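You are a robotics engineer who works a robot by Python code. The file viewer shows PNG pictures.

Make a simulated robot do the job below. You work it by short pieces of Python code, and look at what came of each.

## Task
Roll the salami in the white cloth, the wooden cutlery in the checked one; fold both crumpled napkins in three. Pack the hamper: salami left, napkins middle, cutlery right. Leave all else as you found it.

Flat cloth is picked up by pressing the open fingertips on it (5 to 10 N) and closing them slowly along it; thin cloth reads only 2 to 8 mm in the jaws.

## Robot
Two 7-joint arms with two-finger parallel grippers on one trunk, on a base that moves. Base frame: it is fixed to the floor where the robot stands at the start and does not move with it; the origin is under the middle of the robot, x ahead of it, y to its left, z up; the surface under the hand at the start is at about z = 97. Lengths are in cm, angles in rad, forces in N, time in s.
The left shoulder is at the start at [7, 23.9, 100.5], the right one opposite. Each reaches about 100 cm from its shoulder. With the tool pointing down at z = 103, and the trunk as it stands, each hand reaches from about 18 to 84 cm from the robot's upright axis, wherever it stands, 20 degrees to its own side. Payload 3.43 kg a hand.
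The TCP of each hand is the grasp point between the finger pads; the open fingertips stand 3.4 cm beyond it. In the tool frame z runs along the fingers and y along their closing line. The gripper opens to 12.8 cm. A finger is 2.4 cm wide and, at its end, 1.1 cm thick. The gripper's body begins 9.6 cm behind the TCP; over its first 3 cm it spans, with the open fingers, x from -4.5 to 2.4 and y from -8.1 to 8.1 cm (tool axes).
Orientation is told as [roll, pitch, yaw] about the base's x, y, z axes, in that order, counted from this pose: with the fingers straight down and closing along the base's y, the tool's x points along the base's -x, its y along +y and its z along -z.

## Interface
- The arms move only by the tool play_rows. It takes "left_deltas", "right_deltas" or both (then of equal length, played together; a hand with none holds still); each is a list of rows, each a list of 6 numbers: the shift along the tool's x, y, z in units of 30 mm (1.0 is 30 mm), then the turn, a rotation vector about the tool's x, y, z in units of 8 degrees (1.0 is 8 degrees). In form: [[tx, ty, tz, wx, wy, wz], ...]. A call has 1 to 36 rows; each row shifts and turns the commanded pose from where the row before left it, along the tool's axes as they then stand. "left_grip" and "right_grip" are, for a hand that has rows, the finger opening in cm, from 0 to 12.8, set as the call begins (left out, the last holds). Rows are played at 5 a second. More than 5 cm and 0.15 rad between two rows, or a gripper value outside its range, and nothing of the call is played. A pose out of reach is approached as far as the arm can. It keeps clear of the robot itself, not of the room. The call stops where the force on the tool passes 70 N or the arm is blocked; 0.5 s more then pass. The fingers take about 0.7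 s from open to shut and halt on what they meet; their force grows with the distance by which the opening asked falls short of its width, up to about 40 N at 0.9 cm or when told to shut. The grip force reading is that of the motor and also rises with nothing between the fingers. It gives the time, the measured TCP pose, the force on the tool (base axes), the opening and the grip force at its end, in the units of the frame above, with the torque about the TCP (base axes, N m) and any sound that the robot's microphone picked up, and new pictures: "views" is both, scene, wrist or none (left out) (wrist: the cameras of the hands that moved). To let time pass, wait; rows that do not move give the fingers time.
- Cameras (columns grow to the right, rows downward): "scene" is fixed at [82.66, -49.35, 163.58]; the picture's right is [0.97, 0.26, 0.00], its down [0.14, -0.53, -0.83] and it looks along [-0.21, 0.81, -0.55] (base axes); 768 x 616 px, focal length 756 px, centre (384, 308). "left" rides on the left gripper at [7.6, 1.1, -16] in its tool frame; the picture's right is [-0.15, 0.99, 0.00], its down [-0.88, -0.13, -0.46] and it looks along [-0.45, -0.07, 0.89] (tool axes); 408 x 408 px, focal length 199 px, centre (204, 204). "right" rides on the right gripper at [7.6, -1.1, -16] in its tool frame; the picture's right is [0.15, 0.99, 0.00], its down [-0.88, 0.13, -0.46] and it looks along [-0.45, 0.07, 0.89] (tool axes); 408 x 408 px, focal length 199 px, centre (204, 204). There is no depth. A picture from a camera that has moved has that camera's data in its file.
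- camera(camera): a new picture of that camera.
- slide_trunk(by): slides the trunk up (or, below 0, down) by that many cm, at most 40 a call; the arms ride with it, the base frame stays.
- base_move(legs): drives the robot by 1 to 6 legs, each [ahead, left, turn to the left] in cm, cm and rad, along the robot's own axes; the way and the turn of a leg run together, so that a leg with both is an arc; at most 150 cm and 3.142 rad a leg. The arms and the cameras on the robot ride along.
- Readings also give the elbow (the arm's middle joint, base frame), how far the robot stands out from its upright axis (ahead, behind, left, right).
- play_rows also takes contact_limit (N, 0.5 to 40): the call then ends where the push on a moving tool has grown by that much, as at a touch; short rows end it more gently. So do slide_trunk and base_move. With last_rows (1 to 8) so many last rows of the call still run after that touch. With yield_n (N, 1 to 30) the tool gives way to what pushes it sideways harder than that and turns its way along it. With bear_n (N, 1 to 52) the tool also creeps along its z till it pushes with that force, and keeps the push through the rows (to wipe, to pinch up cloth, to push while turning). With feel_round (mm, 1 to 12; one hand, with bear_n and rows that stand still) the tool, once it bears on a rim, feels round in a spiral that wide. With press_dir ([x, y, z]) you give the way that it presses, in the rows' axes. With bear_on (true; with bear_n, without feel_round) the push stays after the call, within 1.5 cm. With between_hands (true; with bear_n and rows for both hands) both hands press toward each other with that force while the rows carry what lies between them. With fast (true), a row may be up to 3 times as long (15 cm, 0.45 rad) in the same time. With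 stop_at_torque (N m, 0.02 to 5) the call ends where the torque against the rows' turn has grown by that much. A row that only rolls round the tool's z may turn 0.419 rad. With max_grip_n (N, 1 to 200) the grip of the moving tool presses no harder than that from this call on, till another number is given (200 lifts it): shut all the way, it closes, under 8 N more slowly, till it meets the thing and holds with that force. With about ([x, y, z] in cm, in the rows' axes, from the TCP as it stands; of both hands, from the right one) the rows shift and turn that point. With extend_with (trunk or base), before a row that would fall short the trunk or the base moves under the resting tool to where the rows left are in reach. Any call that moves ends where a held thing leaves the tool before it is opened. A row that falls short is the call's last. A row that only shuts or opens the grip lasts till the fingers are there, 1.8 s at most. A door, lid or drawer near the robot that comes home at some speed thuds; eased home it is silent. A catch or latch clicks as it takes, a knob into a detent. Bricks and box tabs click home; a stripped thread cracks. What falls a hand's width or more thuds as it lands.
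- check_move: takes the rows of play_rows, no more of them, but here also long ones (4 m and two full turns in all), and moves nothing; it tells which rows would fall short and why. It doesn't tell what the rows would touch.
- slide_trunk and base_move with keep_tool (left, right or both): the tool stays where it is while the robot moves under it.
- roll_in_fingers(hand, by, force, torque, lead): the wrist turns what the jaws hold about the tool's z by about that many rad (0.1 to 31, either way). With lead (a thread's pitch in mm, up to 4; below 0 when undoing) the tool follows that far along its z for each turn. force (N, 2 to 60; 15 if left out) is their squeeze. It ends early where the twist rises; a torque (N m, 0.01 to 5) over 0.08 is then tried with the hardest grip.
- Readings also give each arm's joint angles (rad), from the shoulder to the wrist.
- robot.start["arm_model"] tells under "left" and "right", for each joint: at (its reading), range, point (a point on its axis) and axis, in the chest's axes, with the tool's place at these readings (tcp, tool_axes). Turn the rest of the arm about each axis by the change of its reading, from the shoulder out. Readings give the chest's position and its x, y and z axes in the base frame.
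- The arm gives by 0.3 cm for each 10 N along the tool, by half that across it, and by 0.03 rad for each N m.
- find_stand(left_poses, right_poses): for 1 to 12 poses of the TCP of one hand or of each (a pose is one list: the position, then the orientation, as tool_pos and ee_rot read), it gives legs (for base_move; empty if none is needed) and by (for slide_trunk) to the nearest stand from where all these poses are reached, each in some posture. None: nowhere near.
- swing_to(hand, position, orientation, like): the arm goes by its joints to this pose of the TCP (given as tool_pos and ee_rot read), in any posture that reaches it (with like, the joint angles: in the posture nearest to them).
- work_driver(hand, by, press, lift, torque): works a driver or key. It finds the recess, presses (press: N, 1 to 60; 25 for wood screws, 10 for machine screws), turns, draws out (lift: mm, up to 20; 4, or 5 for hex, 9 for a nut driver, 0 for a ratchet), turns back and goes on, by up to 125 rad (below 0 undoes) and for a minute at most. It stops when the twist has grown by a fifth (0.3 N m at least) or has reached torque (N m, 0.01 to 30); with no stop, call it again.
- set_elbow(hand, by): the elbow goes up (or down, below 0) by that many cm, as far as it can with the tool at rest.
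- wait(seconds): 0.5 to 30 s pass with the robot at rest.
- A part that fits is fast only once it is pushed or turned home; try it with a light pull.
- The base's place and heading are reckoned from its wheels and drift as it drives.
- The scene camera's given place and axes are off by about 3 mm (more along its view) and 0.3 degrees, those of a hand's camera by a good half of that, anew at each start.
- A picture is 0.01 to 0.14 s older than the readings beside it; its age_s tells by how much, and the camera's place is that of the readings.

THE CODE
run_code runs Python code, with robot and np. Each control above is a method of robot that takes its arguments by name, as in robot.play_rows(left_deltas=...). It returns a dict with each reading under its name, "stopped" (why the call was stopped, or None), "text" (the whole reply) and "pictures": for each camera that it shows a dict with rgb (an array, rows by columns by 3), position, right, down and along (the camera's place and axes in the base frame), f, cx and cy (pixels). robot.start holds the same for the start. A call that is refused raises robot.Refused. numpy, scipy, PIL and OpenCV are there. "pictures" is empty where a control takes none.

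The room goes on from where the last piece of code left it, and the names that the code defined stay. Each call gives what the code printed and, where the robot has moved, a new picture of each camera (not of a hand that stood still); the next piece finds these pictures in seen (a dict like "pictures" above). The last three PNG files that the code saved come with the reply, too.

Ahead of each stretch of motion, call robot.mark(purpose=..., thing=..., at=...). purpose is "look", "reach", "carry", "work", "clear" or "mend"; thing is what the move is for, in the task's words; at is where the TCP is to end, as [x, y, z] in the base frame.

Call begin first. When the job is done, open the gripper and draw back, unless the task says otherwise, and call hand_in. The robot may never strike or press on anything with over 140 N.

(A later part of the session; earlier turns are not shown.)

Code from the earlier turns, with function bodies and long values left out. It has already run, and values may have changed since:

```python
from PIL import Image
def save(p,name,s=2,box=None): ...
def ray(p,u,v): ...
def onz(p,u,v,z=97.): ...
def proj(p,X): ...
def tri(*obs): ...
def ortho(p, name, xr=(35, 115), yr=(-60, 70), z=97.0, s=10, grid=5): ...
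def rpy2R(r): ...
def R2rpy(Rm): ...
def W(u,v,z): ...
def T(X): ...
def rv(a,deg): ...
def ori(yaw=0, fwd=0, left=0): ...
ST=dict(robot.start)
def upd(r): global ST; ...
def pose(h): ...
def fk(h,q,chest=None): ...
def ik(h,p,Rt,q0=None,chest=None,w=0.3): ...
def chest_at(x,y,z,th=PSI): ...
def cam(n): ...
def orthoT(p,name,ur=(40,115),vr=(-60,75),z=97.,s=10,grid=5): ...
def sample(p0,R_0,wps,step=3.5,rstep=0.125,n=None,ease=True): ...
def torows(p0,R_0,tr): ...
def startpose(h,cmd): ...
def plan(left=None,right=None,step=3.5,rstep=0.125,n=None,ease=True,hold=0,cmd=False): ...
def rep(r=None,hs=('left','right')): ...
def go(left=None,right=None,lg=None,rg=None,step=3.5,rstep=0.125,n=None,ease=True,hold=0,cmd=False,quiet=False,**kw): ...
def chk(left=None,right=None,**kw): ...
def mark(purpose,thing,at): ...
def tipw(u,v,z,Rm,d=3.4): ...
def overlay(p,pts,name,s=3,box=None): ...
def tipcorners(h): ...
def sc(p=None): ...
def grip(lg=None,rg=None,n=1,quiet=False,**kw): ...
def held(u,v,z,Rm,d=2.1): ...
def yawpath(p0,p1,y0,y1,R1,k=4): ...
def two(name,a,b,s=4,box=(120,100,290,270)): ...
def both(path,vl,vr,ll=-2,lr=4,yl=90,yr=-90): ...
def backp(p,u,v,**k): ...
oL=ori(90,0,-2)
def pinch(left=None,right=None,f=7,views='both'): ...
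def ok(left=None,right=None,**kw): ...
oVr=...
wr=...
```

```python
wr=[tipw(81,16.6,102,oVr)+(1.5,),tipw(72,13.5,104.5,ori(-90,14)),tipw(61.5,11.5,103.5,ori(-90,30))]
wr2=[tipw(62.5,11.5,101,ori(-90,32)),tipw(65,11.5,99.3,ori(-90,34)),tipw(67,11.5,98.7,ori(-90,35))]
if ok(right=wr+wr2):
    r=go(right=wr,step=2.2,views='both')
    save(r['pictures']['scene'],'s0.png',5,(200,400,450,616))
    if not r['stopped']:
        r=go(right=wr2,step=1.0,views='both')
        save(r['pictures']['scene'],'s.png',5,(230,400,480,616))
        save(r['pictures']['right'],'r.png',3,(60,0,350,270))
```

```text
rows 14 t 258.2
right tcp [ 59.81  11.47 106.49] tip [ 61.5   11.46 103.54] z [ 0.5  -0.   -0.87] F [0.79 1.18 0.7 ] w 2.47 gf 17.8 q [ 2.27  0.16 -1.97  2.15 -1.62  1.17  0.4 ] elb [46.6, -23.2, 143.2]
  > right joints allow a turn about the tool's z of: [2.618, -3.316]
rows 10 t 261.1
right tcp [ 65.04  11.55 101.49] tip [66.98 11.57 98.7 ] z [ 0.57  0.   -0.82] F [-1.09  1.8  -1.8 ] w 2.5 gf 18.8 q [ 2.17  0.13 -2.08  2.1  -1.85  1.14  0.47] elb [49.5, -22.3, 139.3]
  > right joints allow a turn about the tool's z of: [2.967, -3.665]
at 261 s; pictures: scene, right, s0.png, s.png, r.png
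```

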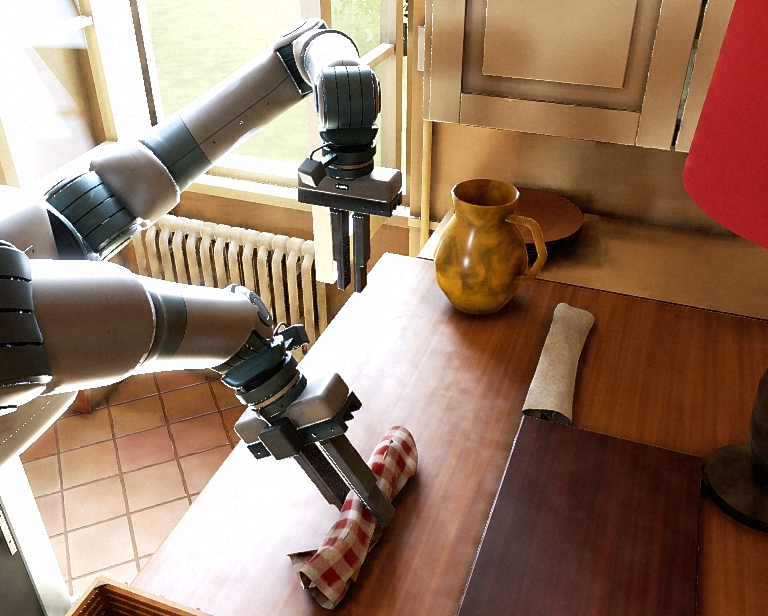

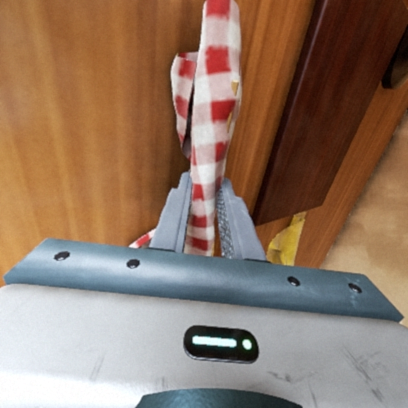

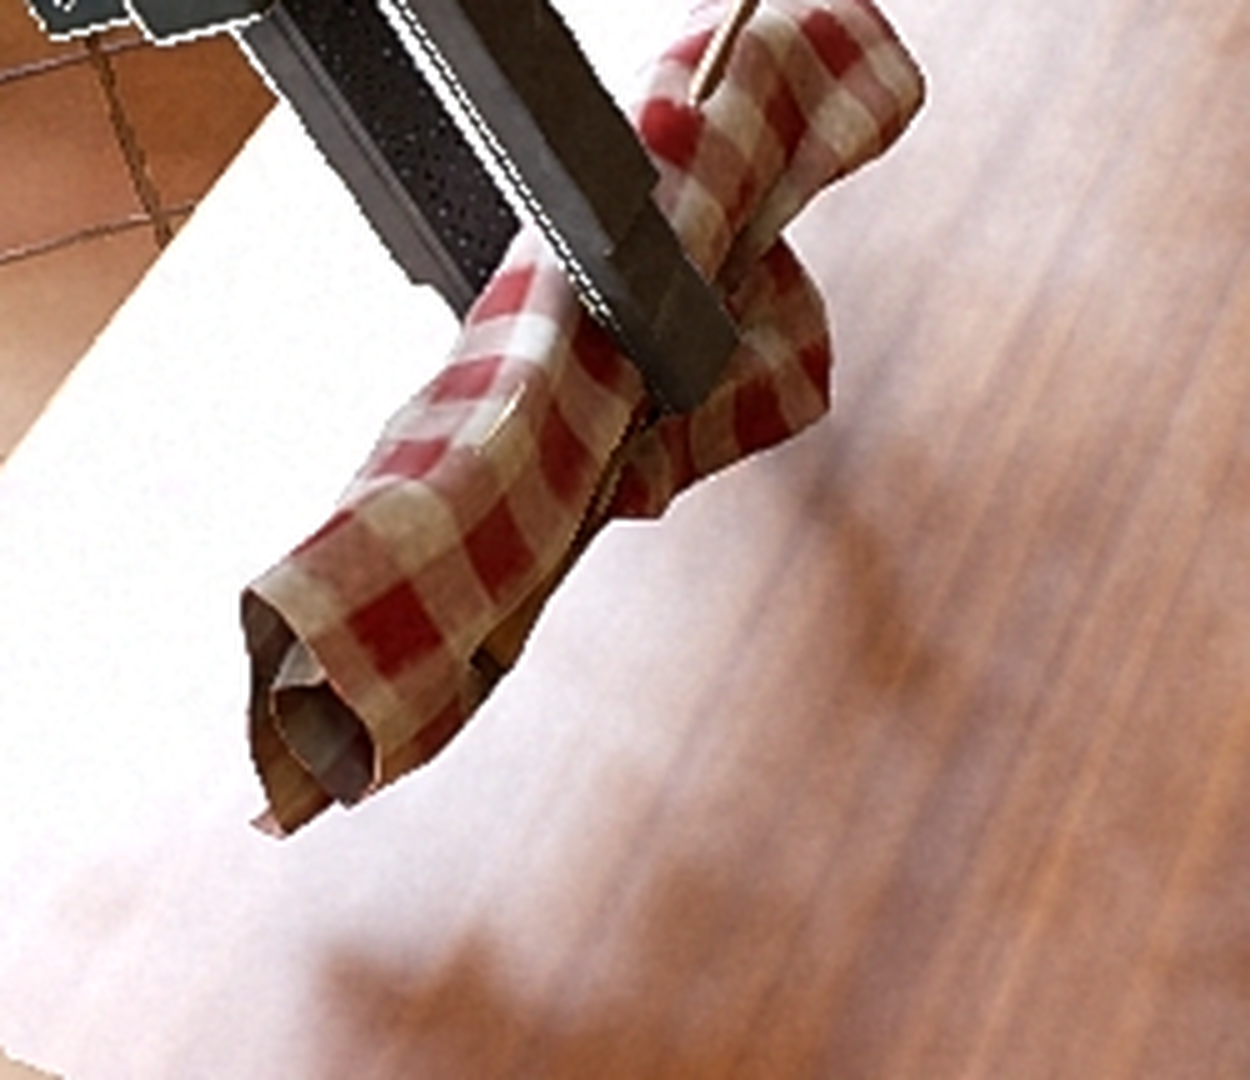

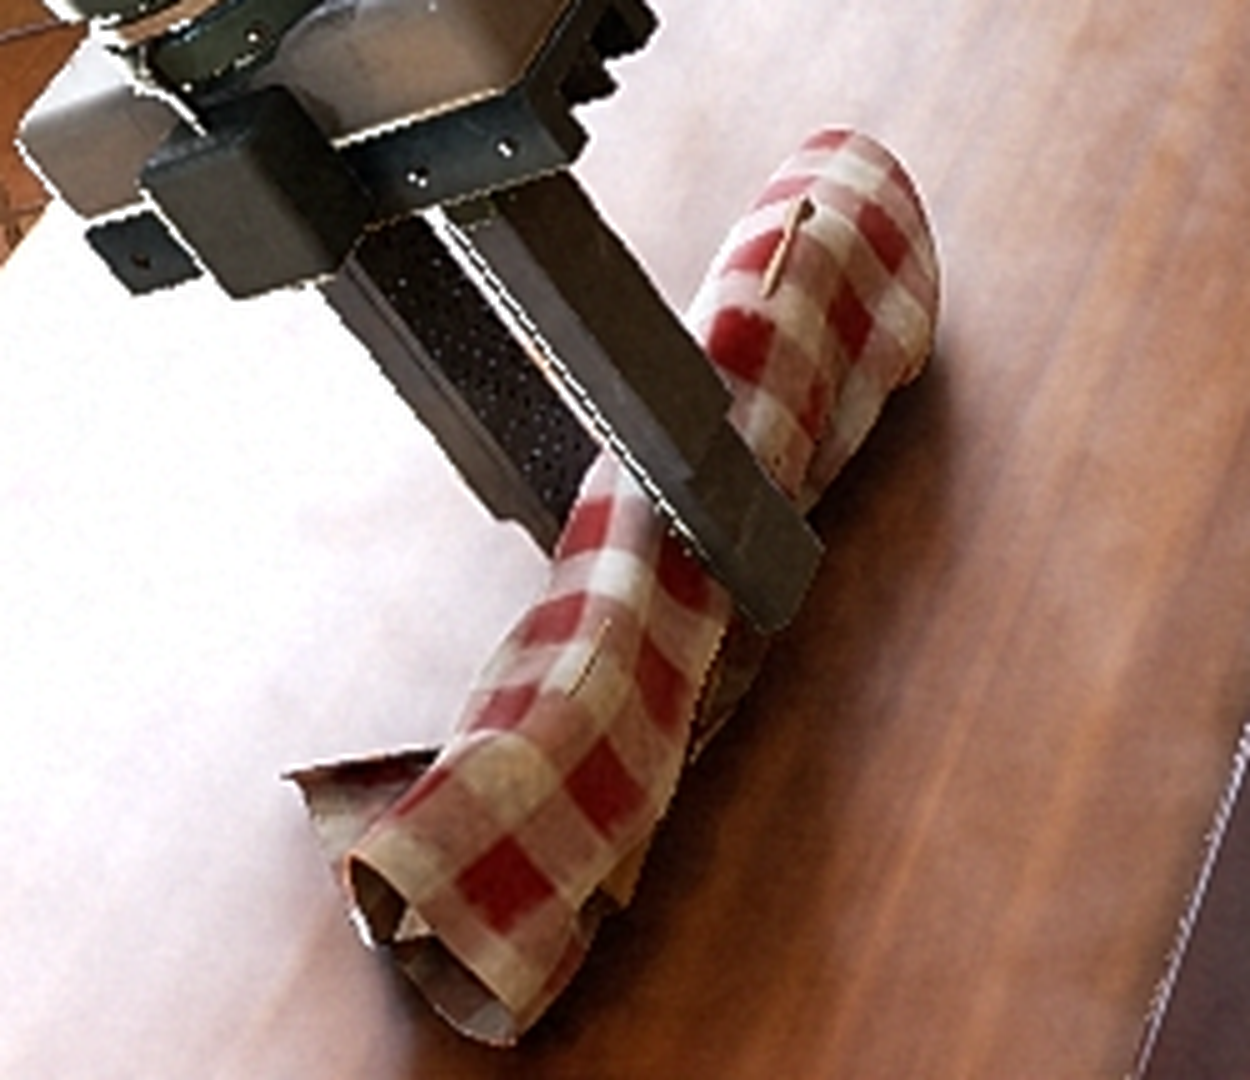

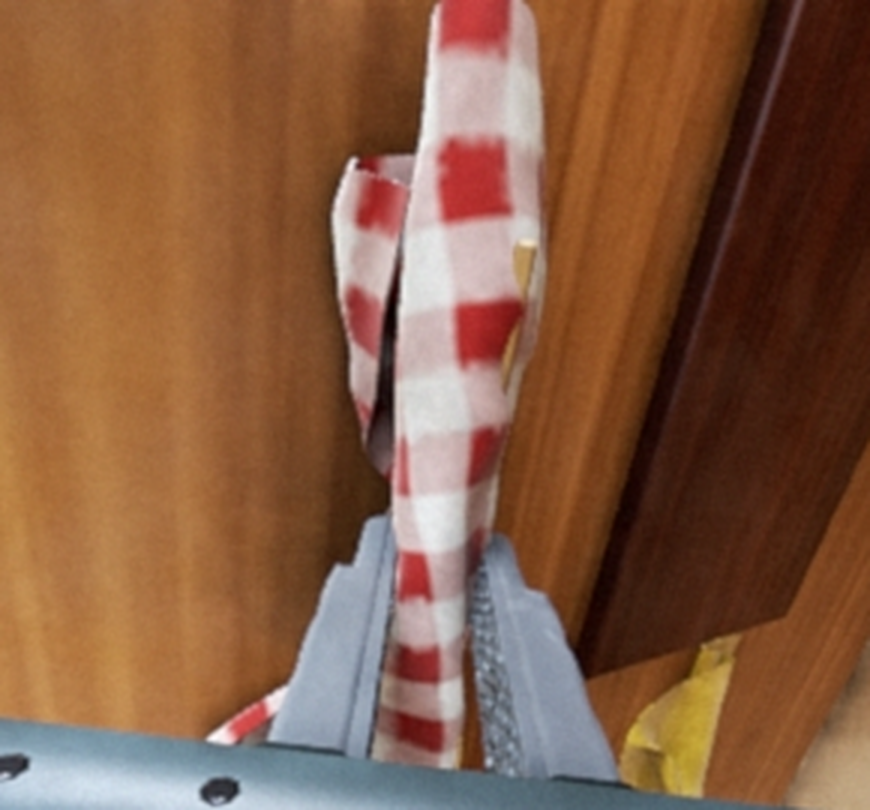

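```python
r=grip(rg=4.5,n=2,quiet=True)
wr=[tipw(64.6,11.5,102.2,ori(-90,33)),tipw(62,6,106,ori(-90,12)),tipw(60.5,0,105,ori(-90,0,4))]
wl=[tipw(59,24.5,105,oL)]
if ok(right=wr,left=wl):
    r=go(right=wr[:1],step=1.5,quiet=True)
    r=go(right=wr[1:],left=wl,lg=3,rg=3,step=2.5,views='both')
    a=orthoT(r['pictures']['left'],None,(52,76),(9,30),97.6,30,1);b_=orthoT(r['pictures']['right'],None,(52,76),(-6,15),97.6,30,1)
    Image.fromarray(np.hstack([a,b_])).save('o.png')
    save(r['pictures']['scene'],'s.png',5,(230,400,480,616))
```

```text
rows 10 t 269.6
left tcp [ 59.    24.6  108.36] tip [ 59.    24.49 104.96] z [-0.   -0.03 -1.  ] F [-0.63 -0.77 -0.8 ] w 2.99 gf 0.0 q [ 2.15  0.65 -1.88  2.03 -1.13  1.4  -0.3 ] elb [51.4, 51.7, 135.5]
right tcp [ 60.64  -0.31 108.39] tip [ 60.63  -0.06 105.  ] z [-0.    0.07 -1.  ] F [-0.24  0.38  0.5 ] w 2.96 gf 0.0 q [ 2.16  0.52 -1.92  1.94 -1.08  1.31 -0.29] elb [44.4, -37.8, 137.2]
  > left joints allow a turn about the tool's z of: [2.793, -3.665]
  > right joints allow a turn about the tool's z of: [3.665, -2.793]
at 270 s; pictures: scene, right, left, o.png, s.png
```

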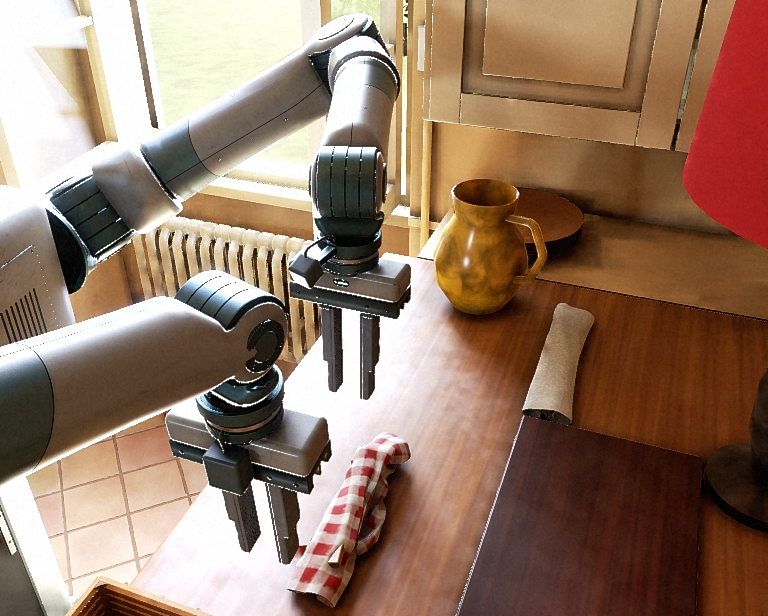

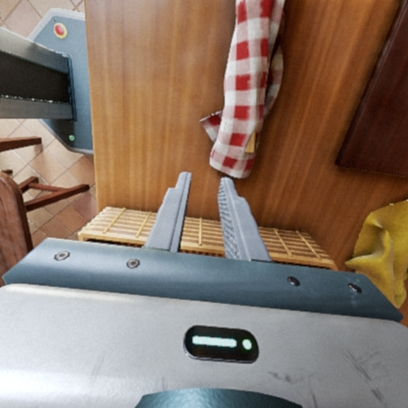

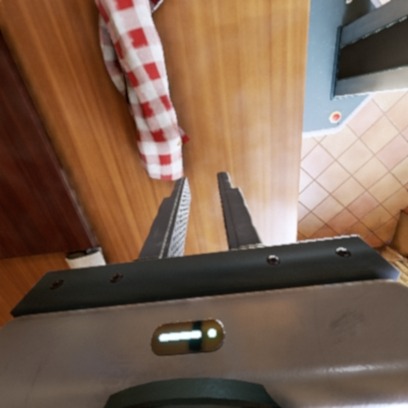

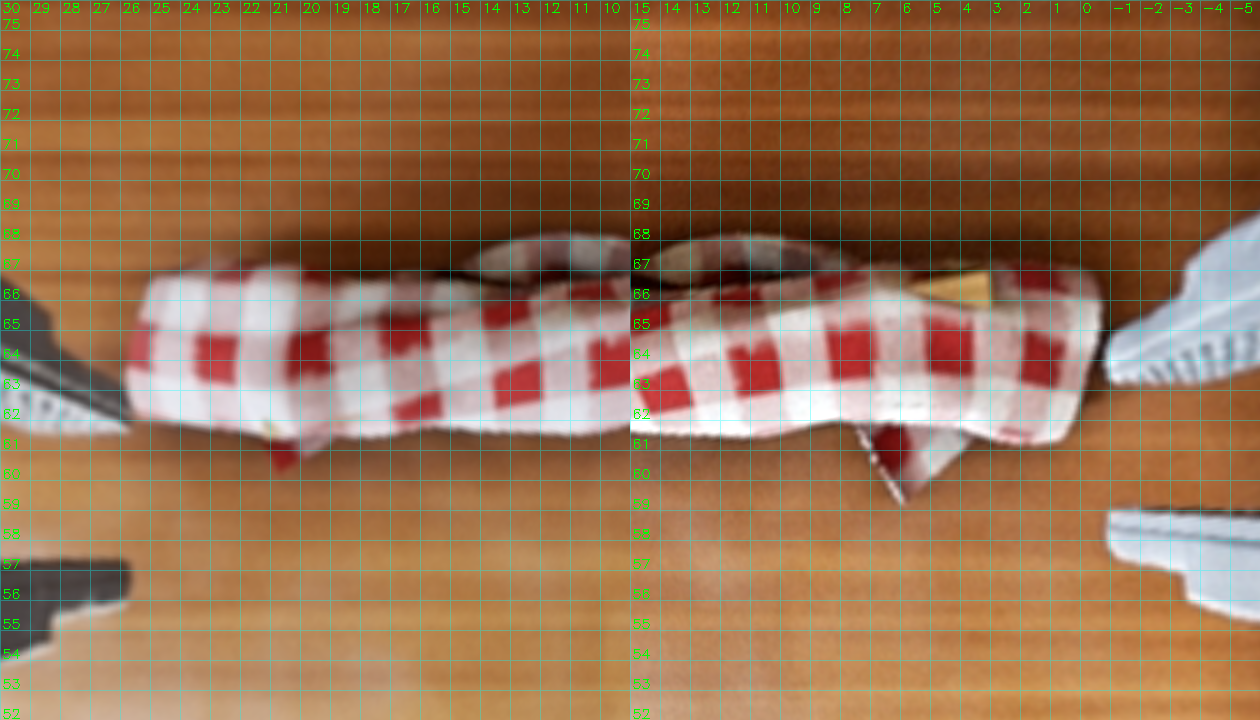

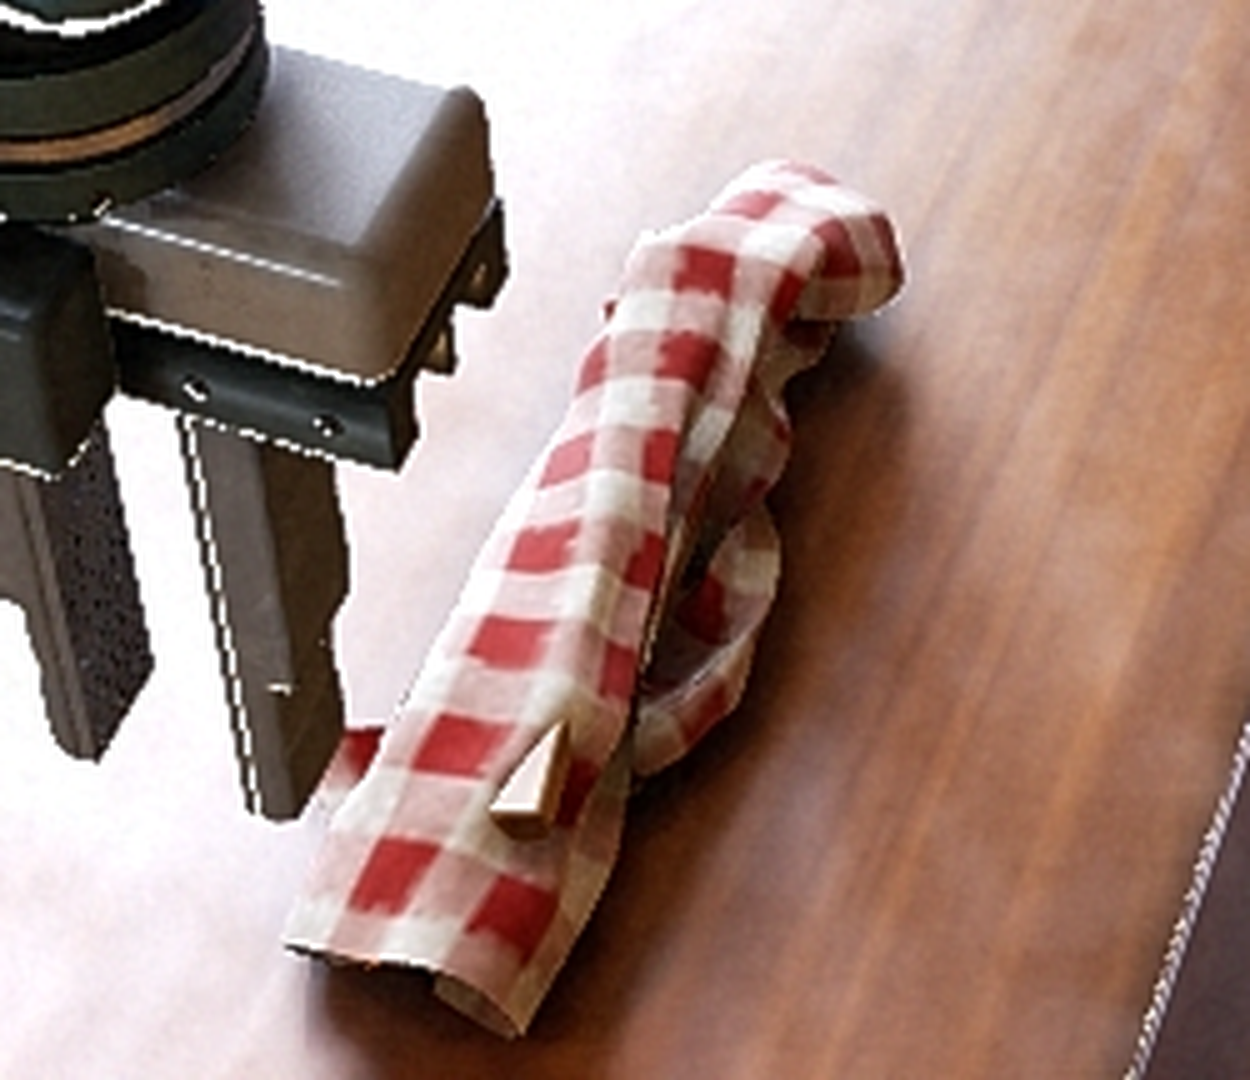

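```python
o0=ori(0)
wl=[tipw(56,34,108,oL)]
wr=[tipw(59.9,5.7,101,o0)]
mark('mend','checked cloth',tipw(60.1,5.7,97.2,o0)[0])
if ok(right=wr,left=wl):
    r=go(right=wr,left=wl,rg=4.4,views='both')
    orthoT(r['pictures']['right'],'o.png',(52,70),(-3,15),97.4,50,1)
    print(tri((r['pictures']['right'],*proj(r['pictures']['right'],W(59.3,5.9,97.6))),(seen['right'],200,121)))
    save(r['pictures']['right'],'r.png',5,(120,100,300,270))
```

```text
rows 15 t 273.2
left tcp [ 55.97  34.25 111.48] tip [ 55.97  34.12 108.08] z [ 0.   -0.04 -1.  ] F [-0.21 -0.93  0.  ] w 2.99 gf 0.2 q [ 2.24  0.89 -1.88  2.1  -1.09  1.53 -0.42] elb [45.2, 60.3, 134.1]
right tcp [ 59.84   5.71 104.35] tip [ 59.82   5.7  100.95] z [-0.01 -0.   -1.  ] F [ 0.31 -0.07  0.5 ] w 4.36 gf 0.1 q [ 1.96  0.38 -1.74  1.91 -1.24  1.44 -1.66] elb [50.4, -32.6, 131.5]
  > left joints allow a turn about the tool's z of: [2.618, -3.665]
  > right joints allow a turn about the tool's z of: [5.236, -1.396]
(array([59.52, -0.05, 97.82]), [0.005056772878559465, 0.005056772878560652])
at 273 s; pictures: scene, right, left, o.png, r.png
```

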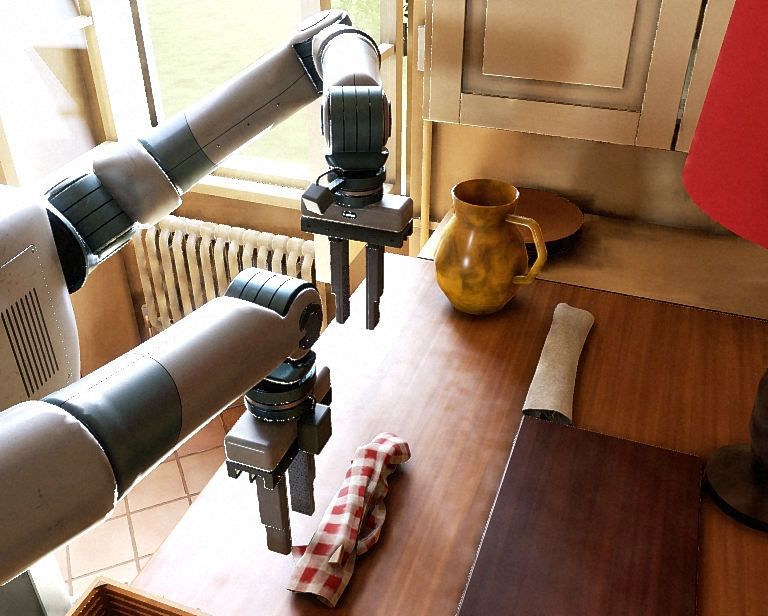

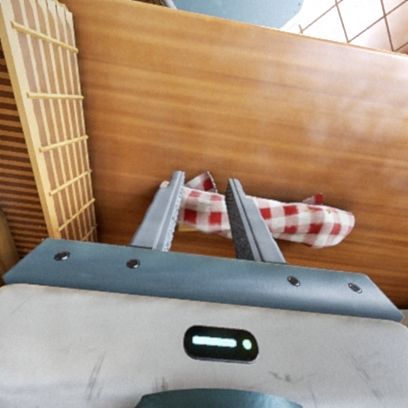

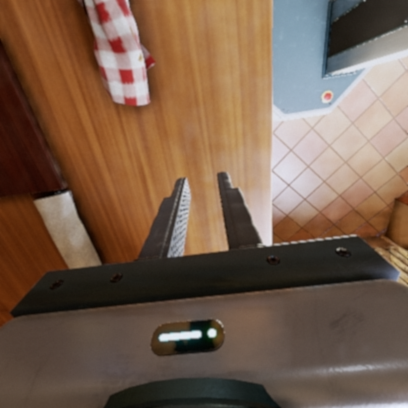

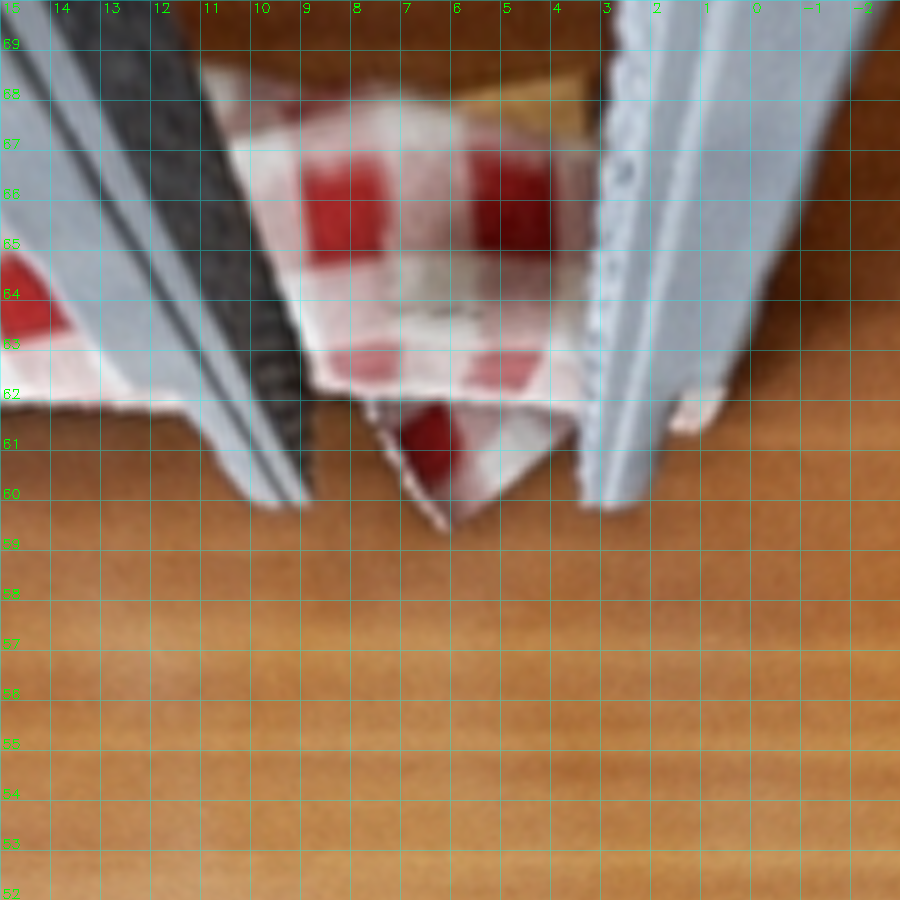

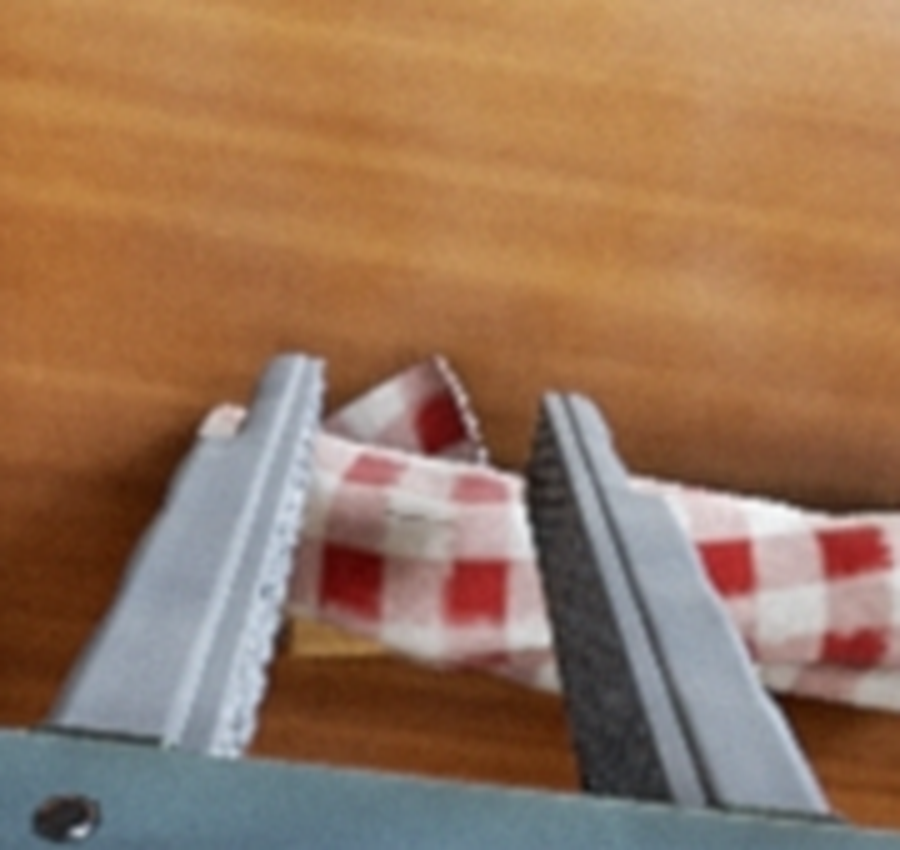

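```python
r=pinch(None,[tipw(60.3,5.7,97.2,o0)],f=6)
if ST['right_gripper_width']>0.05:
    r=go(right=[tipw(59.3,4.5,98.5,o0),tipw(54.5,0.5,99,o0)],step=1.2,views='both')
    save(r['pictures']['scene'],'s.png',5,(180,400,450,616))
    orthoT(r['pictures']['right'],'o.png',(48,72),(-6,30),97.6,32,1)
```

```text
right tcp [ 60.34   5.72 100.54] tip [60.34  5.74 97.14] z [ 0.  0. -1.] F [-0.57  0.65  4.9 ] w 4.36 gf 0.0 q [ 1.9   0.38 -1.76  1.93 -1.31  1.4  -1.64] elb [51.2, -32.8, 129.1]
right tcp [ 60.31   5.74 100.52] tip [60.34  5.75 97.12] z [ 0.01  0.   -1.  ] F [-0.22  0.18  5.7 ] w 0.23 gf 24.1 q [ 1.9   0.38 -1.76  1.93 -1.32  1.4  -1.64] elb [51.2, -32.7, 129.1]
  > left_mean force: [-0.38, -0.79, -0.09]
  > right_mean force: [-0.39, 0.4, 6.16]
  > right joints allow a turn about the tool's z of: [5.236, -1.396]
rows 9 t 281.0
right tcp [ 54.55   0.45 102.25] tip [54.51  0.46 98.85] z [-0.01  0.   -1.  ] F [0.24 0.63 0.5 ] w 0.22 gf 24.8 q [ 1.96  0.52 -1.75  2.15 -1.27  1.41 -1.57] elb [47.8, -38.1, 130.5]
  > right joints allow a turn about the tool's z of: [5.061, -1.396]
at 281 s; pictures: scene, right, s.png, o.png
```

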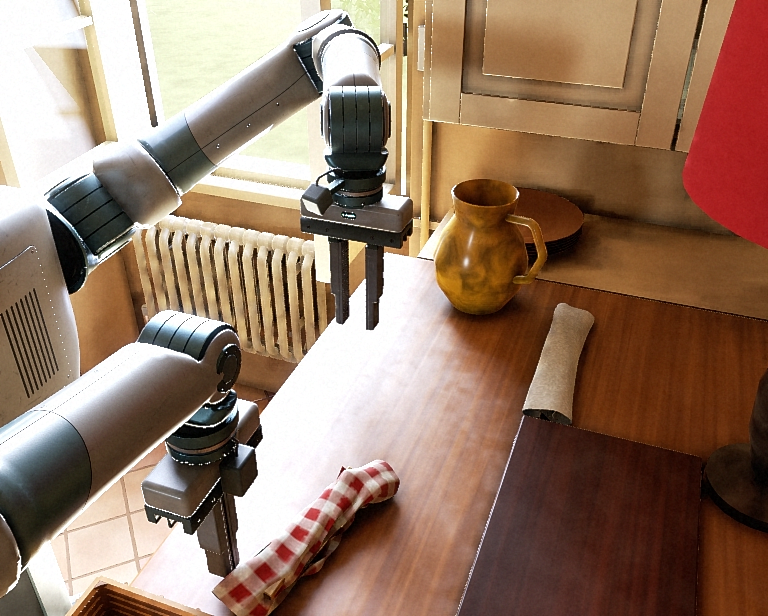

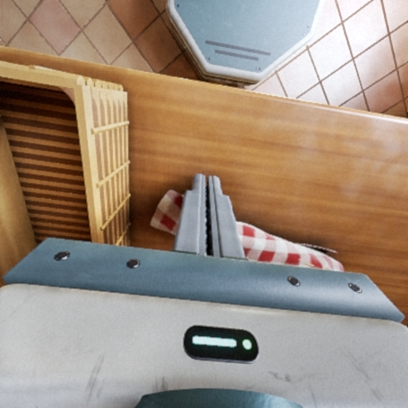

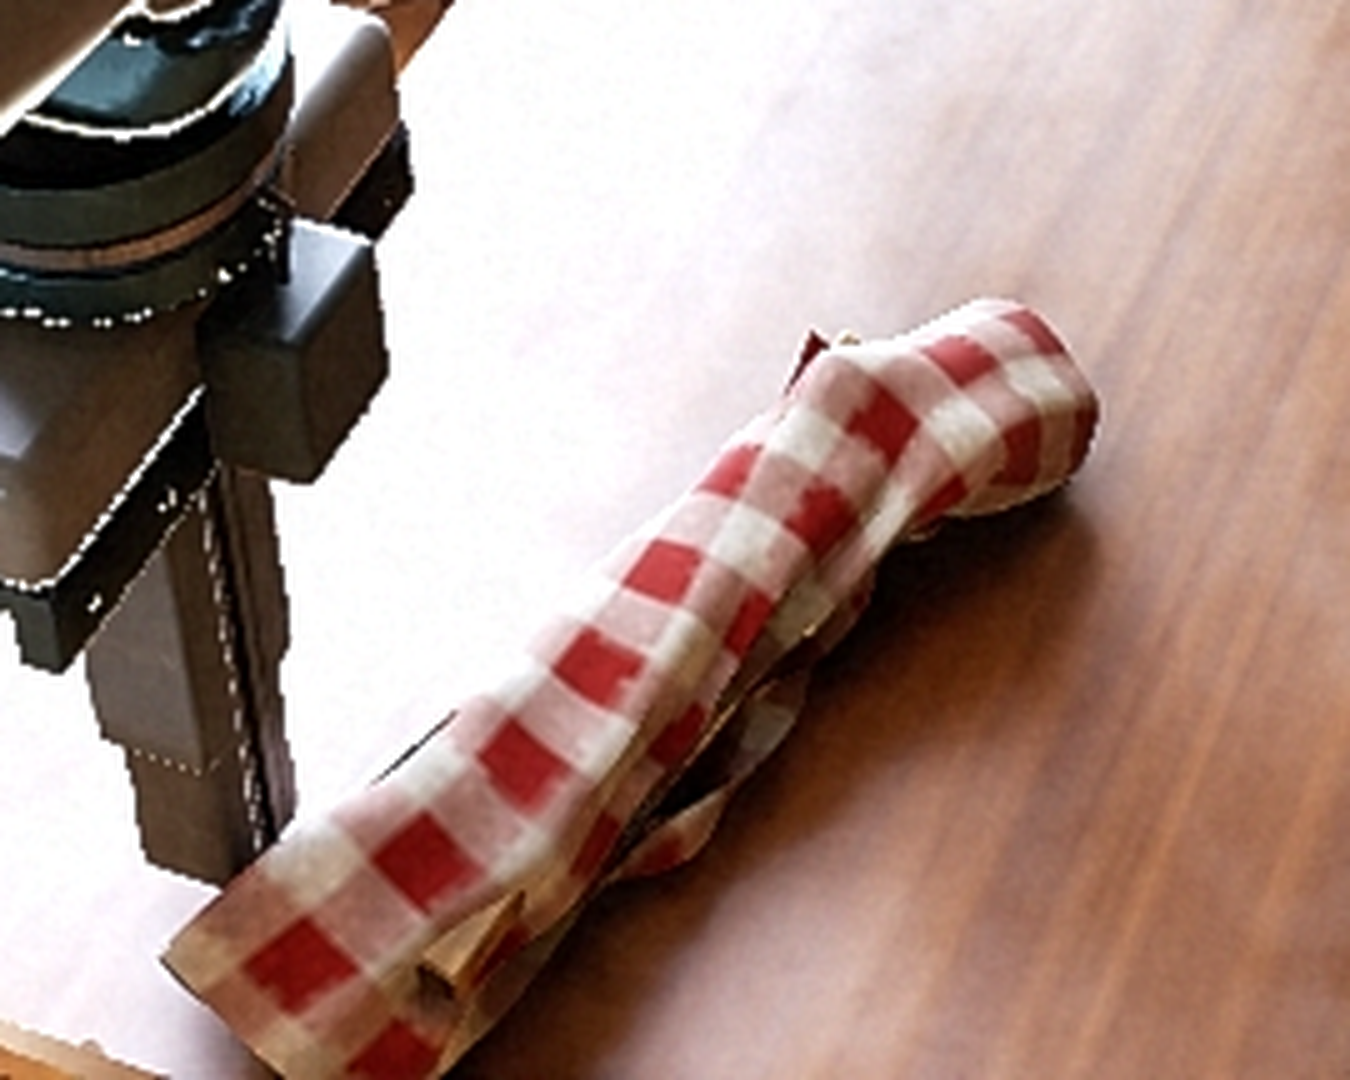

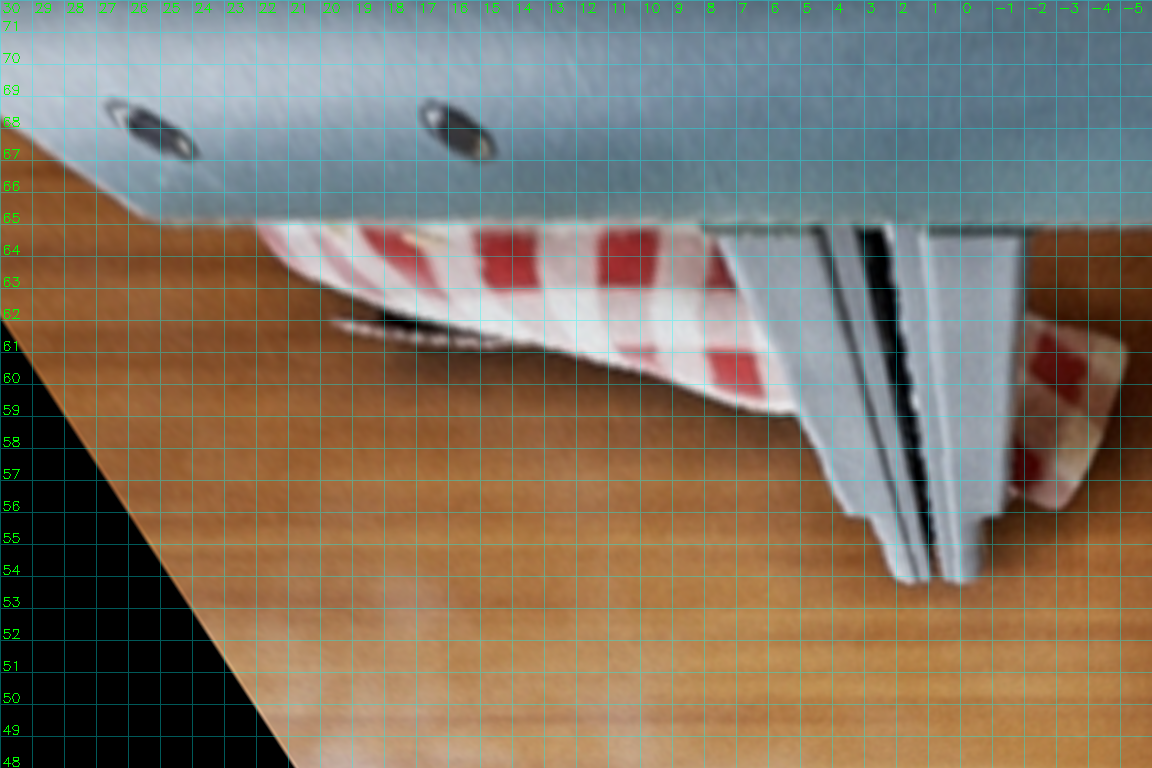

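```python
wr=[tipw(57,2,104,o0),tipw(63,6,110,o0),tipw(66,8,114,o0)]
if ok(right=wr):
    r=go(right=wr,step=1.3,views='both')
    save(r['pictures']['scene'],'s.png',4,(200,330,520,616))
```

```text
rows 18 t 285.0
right tcp [ 65.96   8.03 117.46] tip [ 65.97   8.03 114.06] z [ 0. -0. -1.] F [-0.54  0.35 -0.3 ] w 0.23 gf 24.9 q [ 2.08  0.27 -1.64  1.52 -1.09  1.66 -1.88] elb [49.6, -28.0, 136.7]
  > right joints allow a turn about the tool's z of: [5.411, -1.222]
at 285 s; pictures: scene, right, s.png
```

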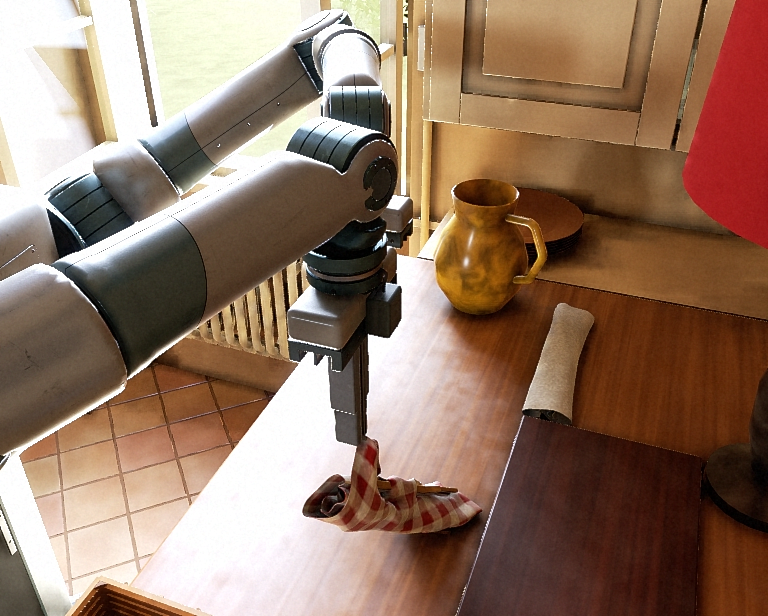

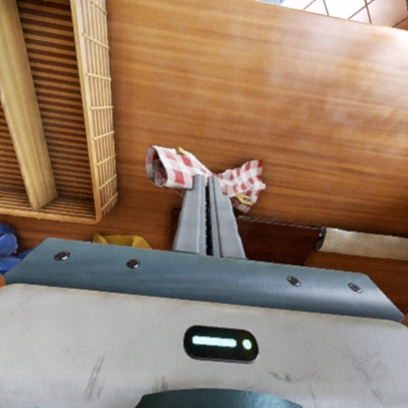

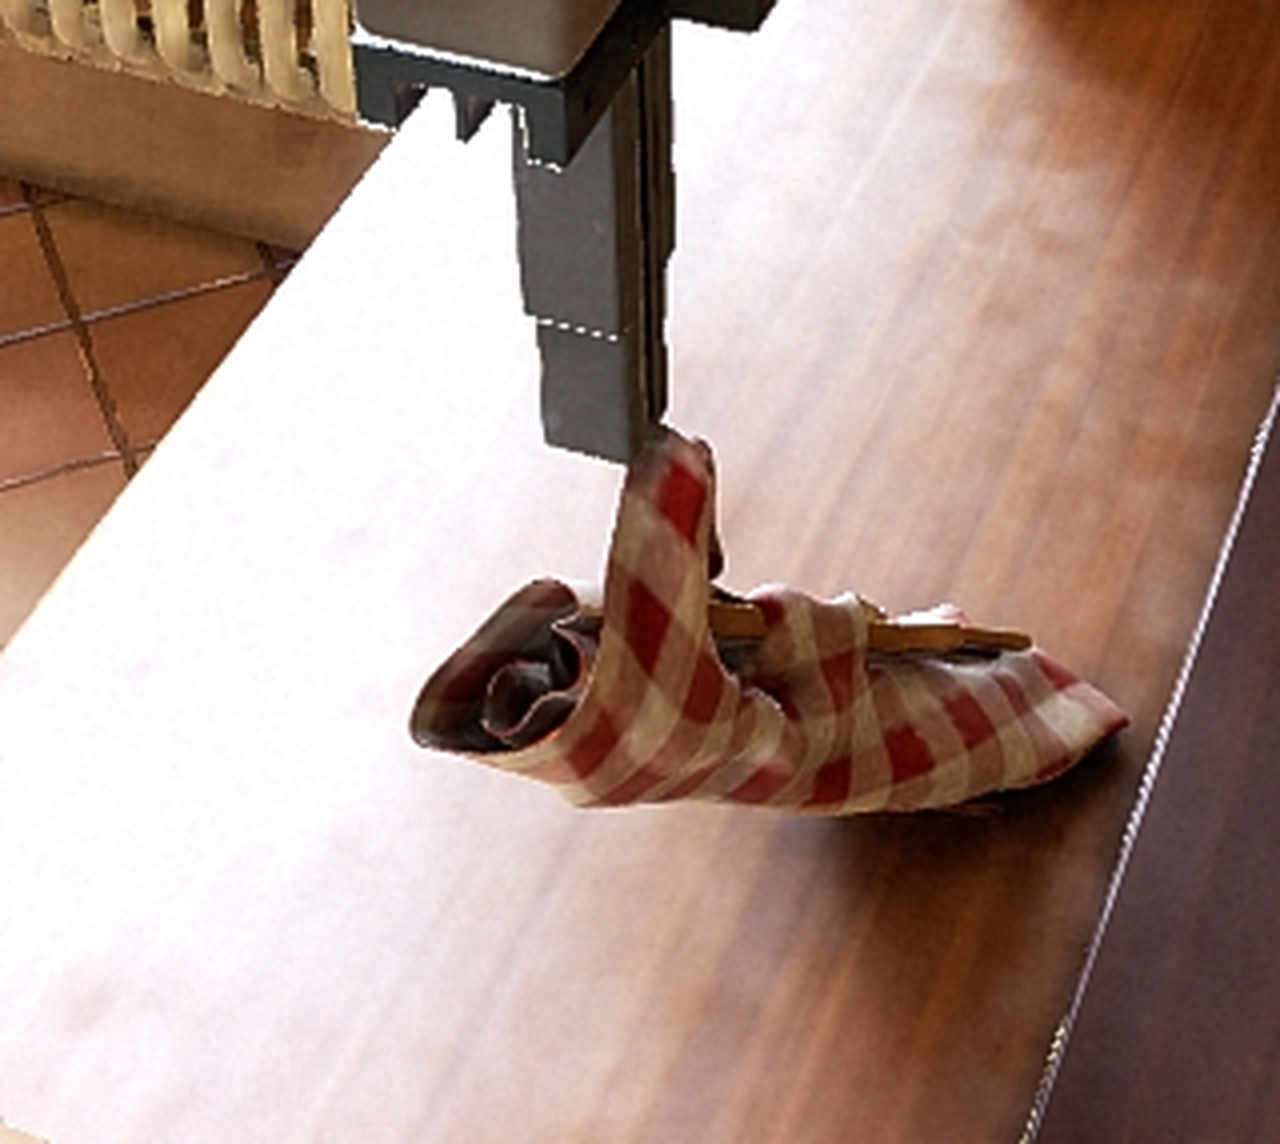

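```python
PF=dict(seen)
save(seen['right'],'r.png',8,(135,130,285,230))
save(seen['scene'],'s.png',7,(295,430,495,550))
```

```text
at 285 s; pictures: r.png, s.png
```

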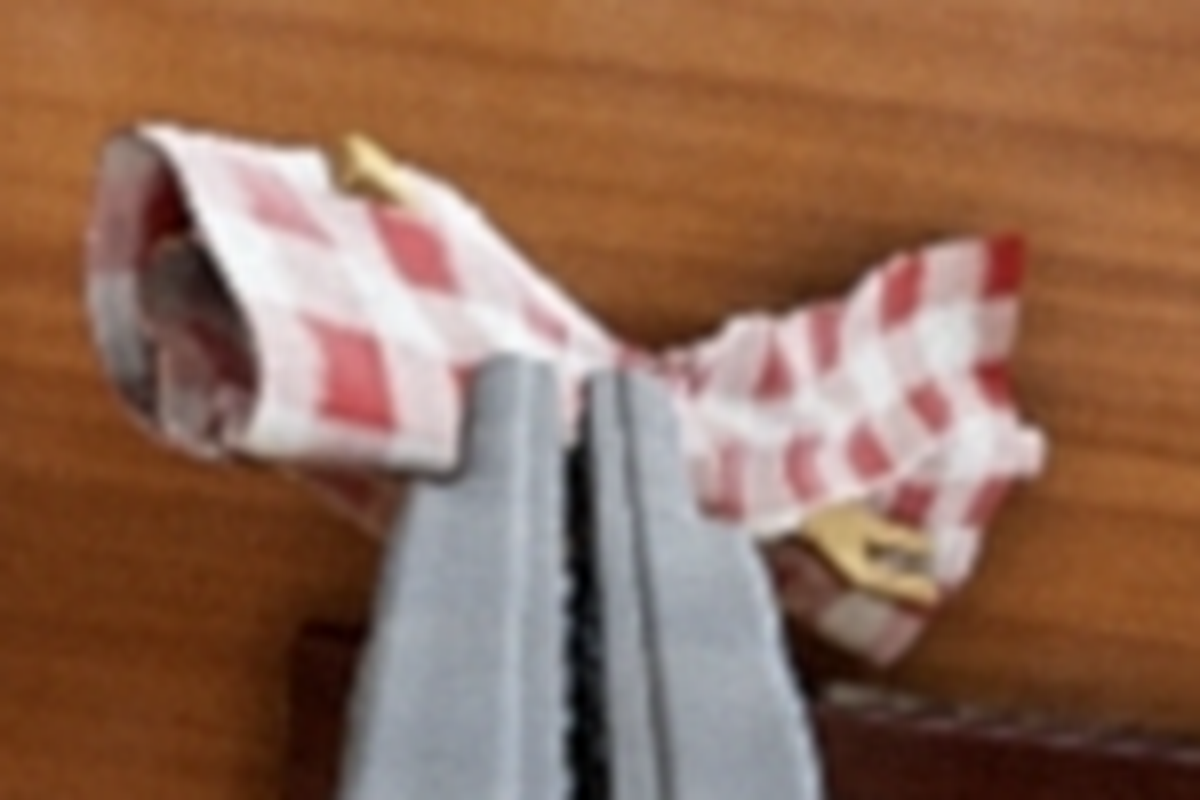

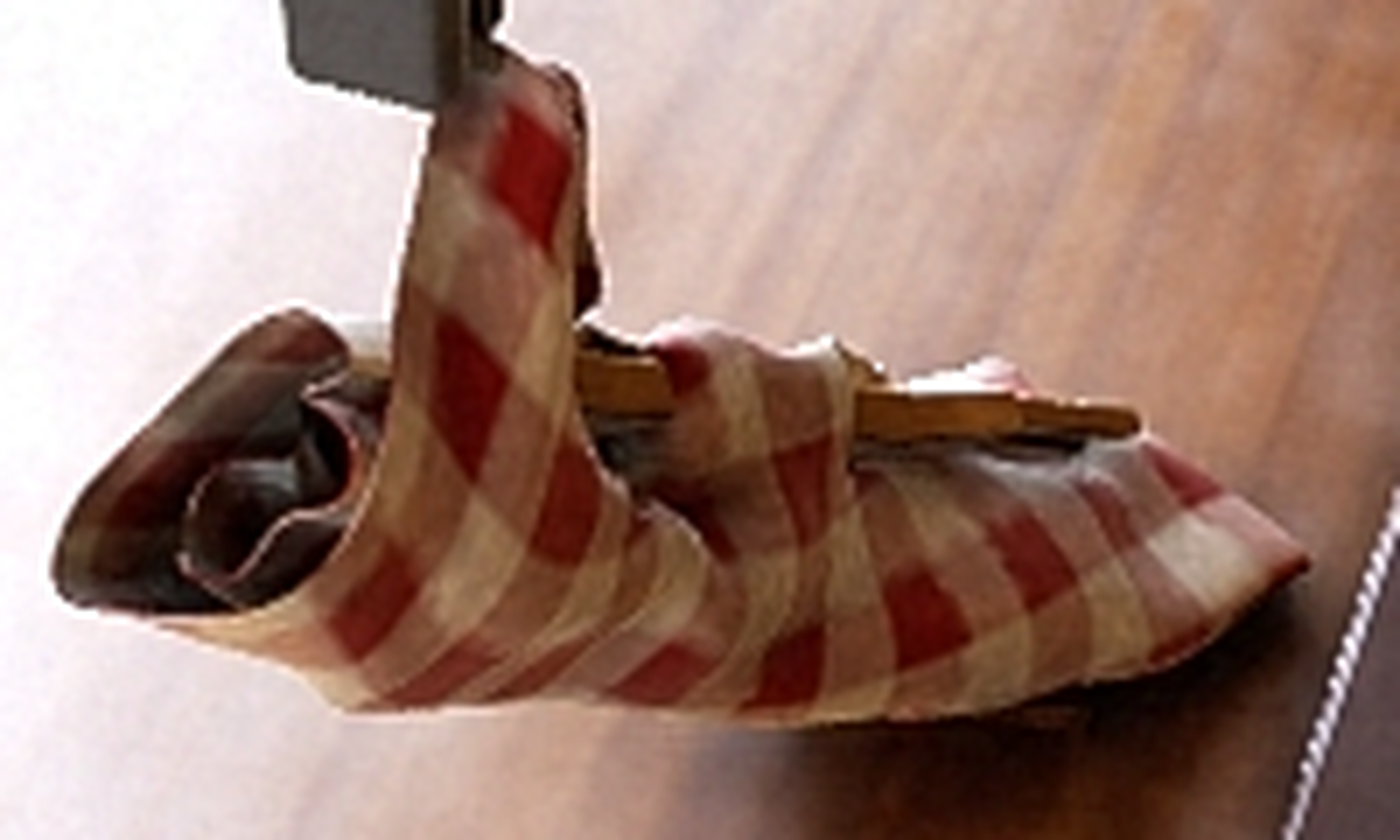

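```python
S_=sc(PF['scene']);R_=PF['right']
def tt(a,b): X,e=tri(a,b);return T(X),round(e[0],2)
print('tine tip',tt((S_,457.9,490),(R_,251.9,204)))
print('shoulder',tt((S_,440.7,489.3),(R_,241.3,203.1)))
print('neck',tt((S_,417,489.5),(R_,235,196.5)))
print('handle end',tt((S_,345,482.9),(R_,178.8,149.4)))
print('low corner',tt((S_,482,511),(R_,245.3,212.8)))
print('upper end',tt((S_,337,474.5),(R_,152,145.7)))
```

```text
tine tip (array([74.49, 18.66, 99.19]), 0.01)
shoulder (array([ 73.28,  15.79, 101.79]), 0.08)
neck (array([ 71.37,  13.89, 103.15]), 0.33)
handle end (array([ 65.  ,   5.45, 109.29]), 1.44)
low corner (array([77.55, 18.41, 97.28]), 0.07)
upper end (array([ 64.73,   3.17, 112.54]), 1.93)
at 285 s; pictures: none, as the robot has not moved
```

```python
wr=[tipw(65,10,120,o0),tipw(64,11,125,o0)]
if ok(right=wr):
    r=go(right=wr,step=1.2,views='both')
    save(r['pictures']['scene'],'s.png',4,(230,300,520,600))
    save(r['pictures']['right'],'r.png',6,(115,110,305,260))
```

```text
rows 12 t 288.0
right tcp [ 63.95  11.02 128.33] tip [ 63.95  11.01 124.93] z [ 0. -0. -1.] F [-0.45  0.46 -0.2 ] w 0.23 gf 24.3 q [ 2.2   0.16 -1.57  1.3  -0.99  1.83 -1.93] elb [47.6, -23.2, 141.9]
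  > right joints allow a turn about the tool's z of: [5.411, -1.047]
at 288 s; pictures: scene, right, s.png, r.png
```

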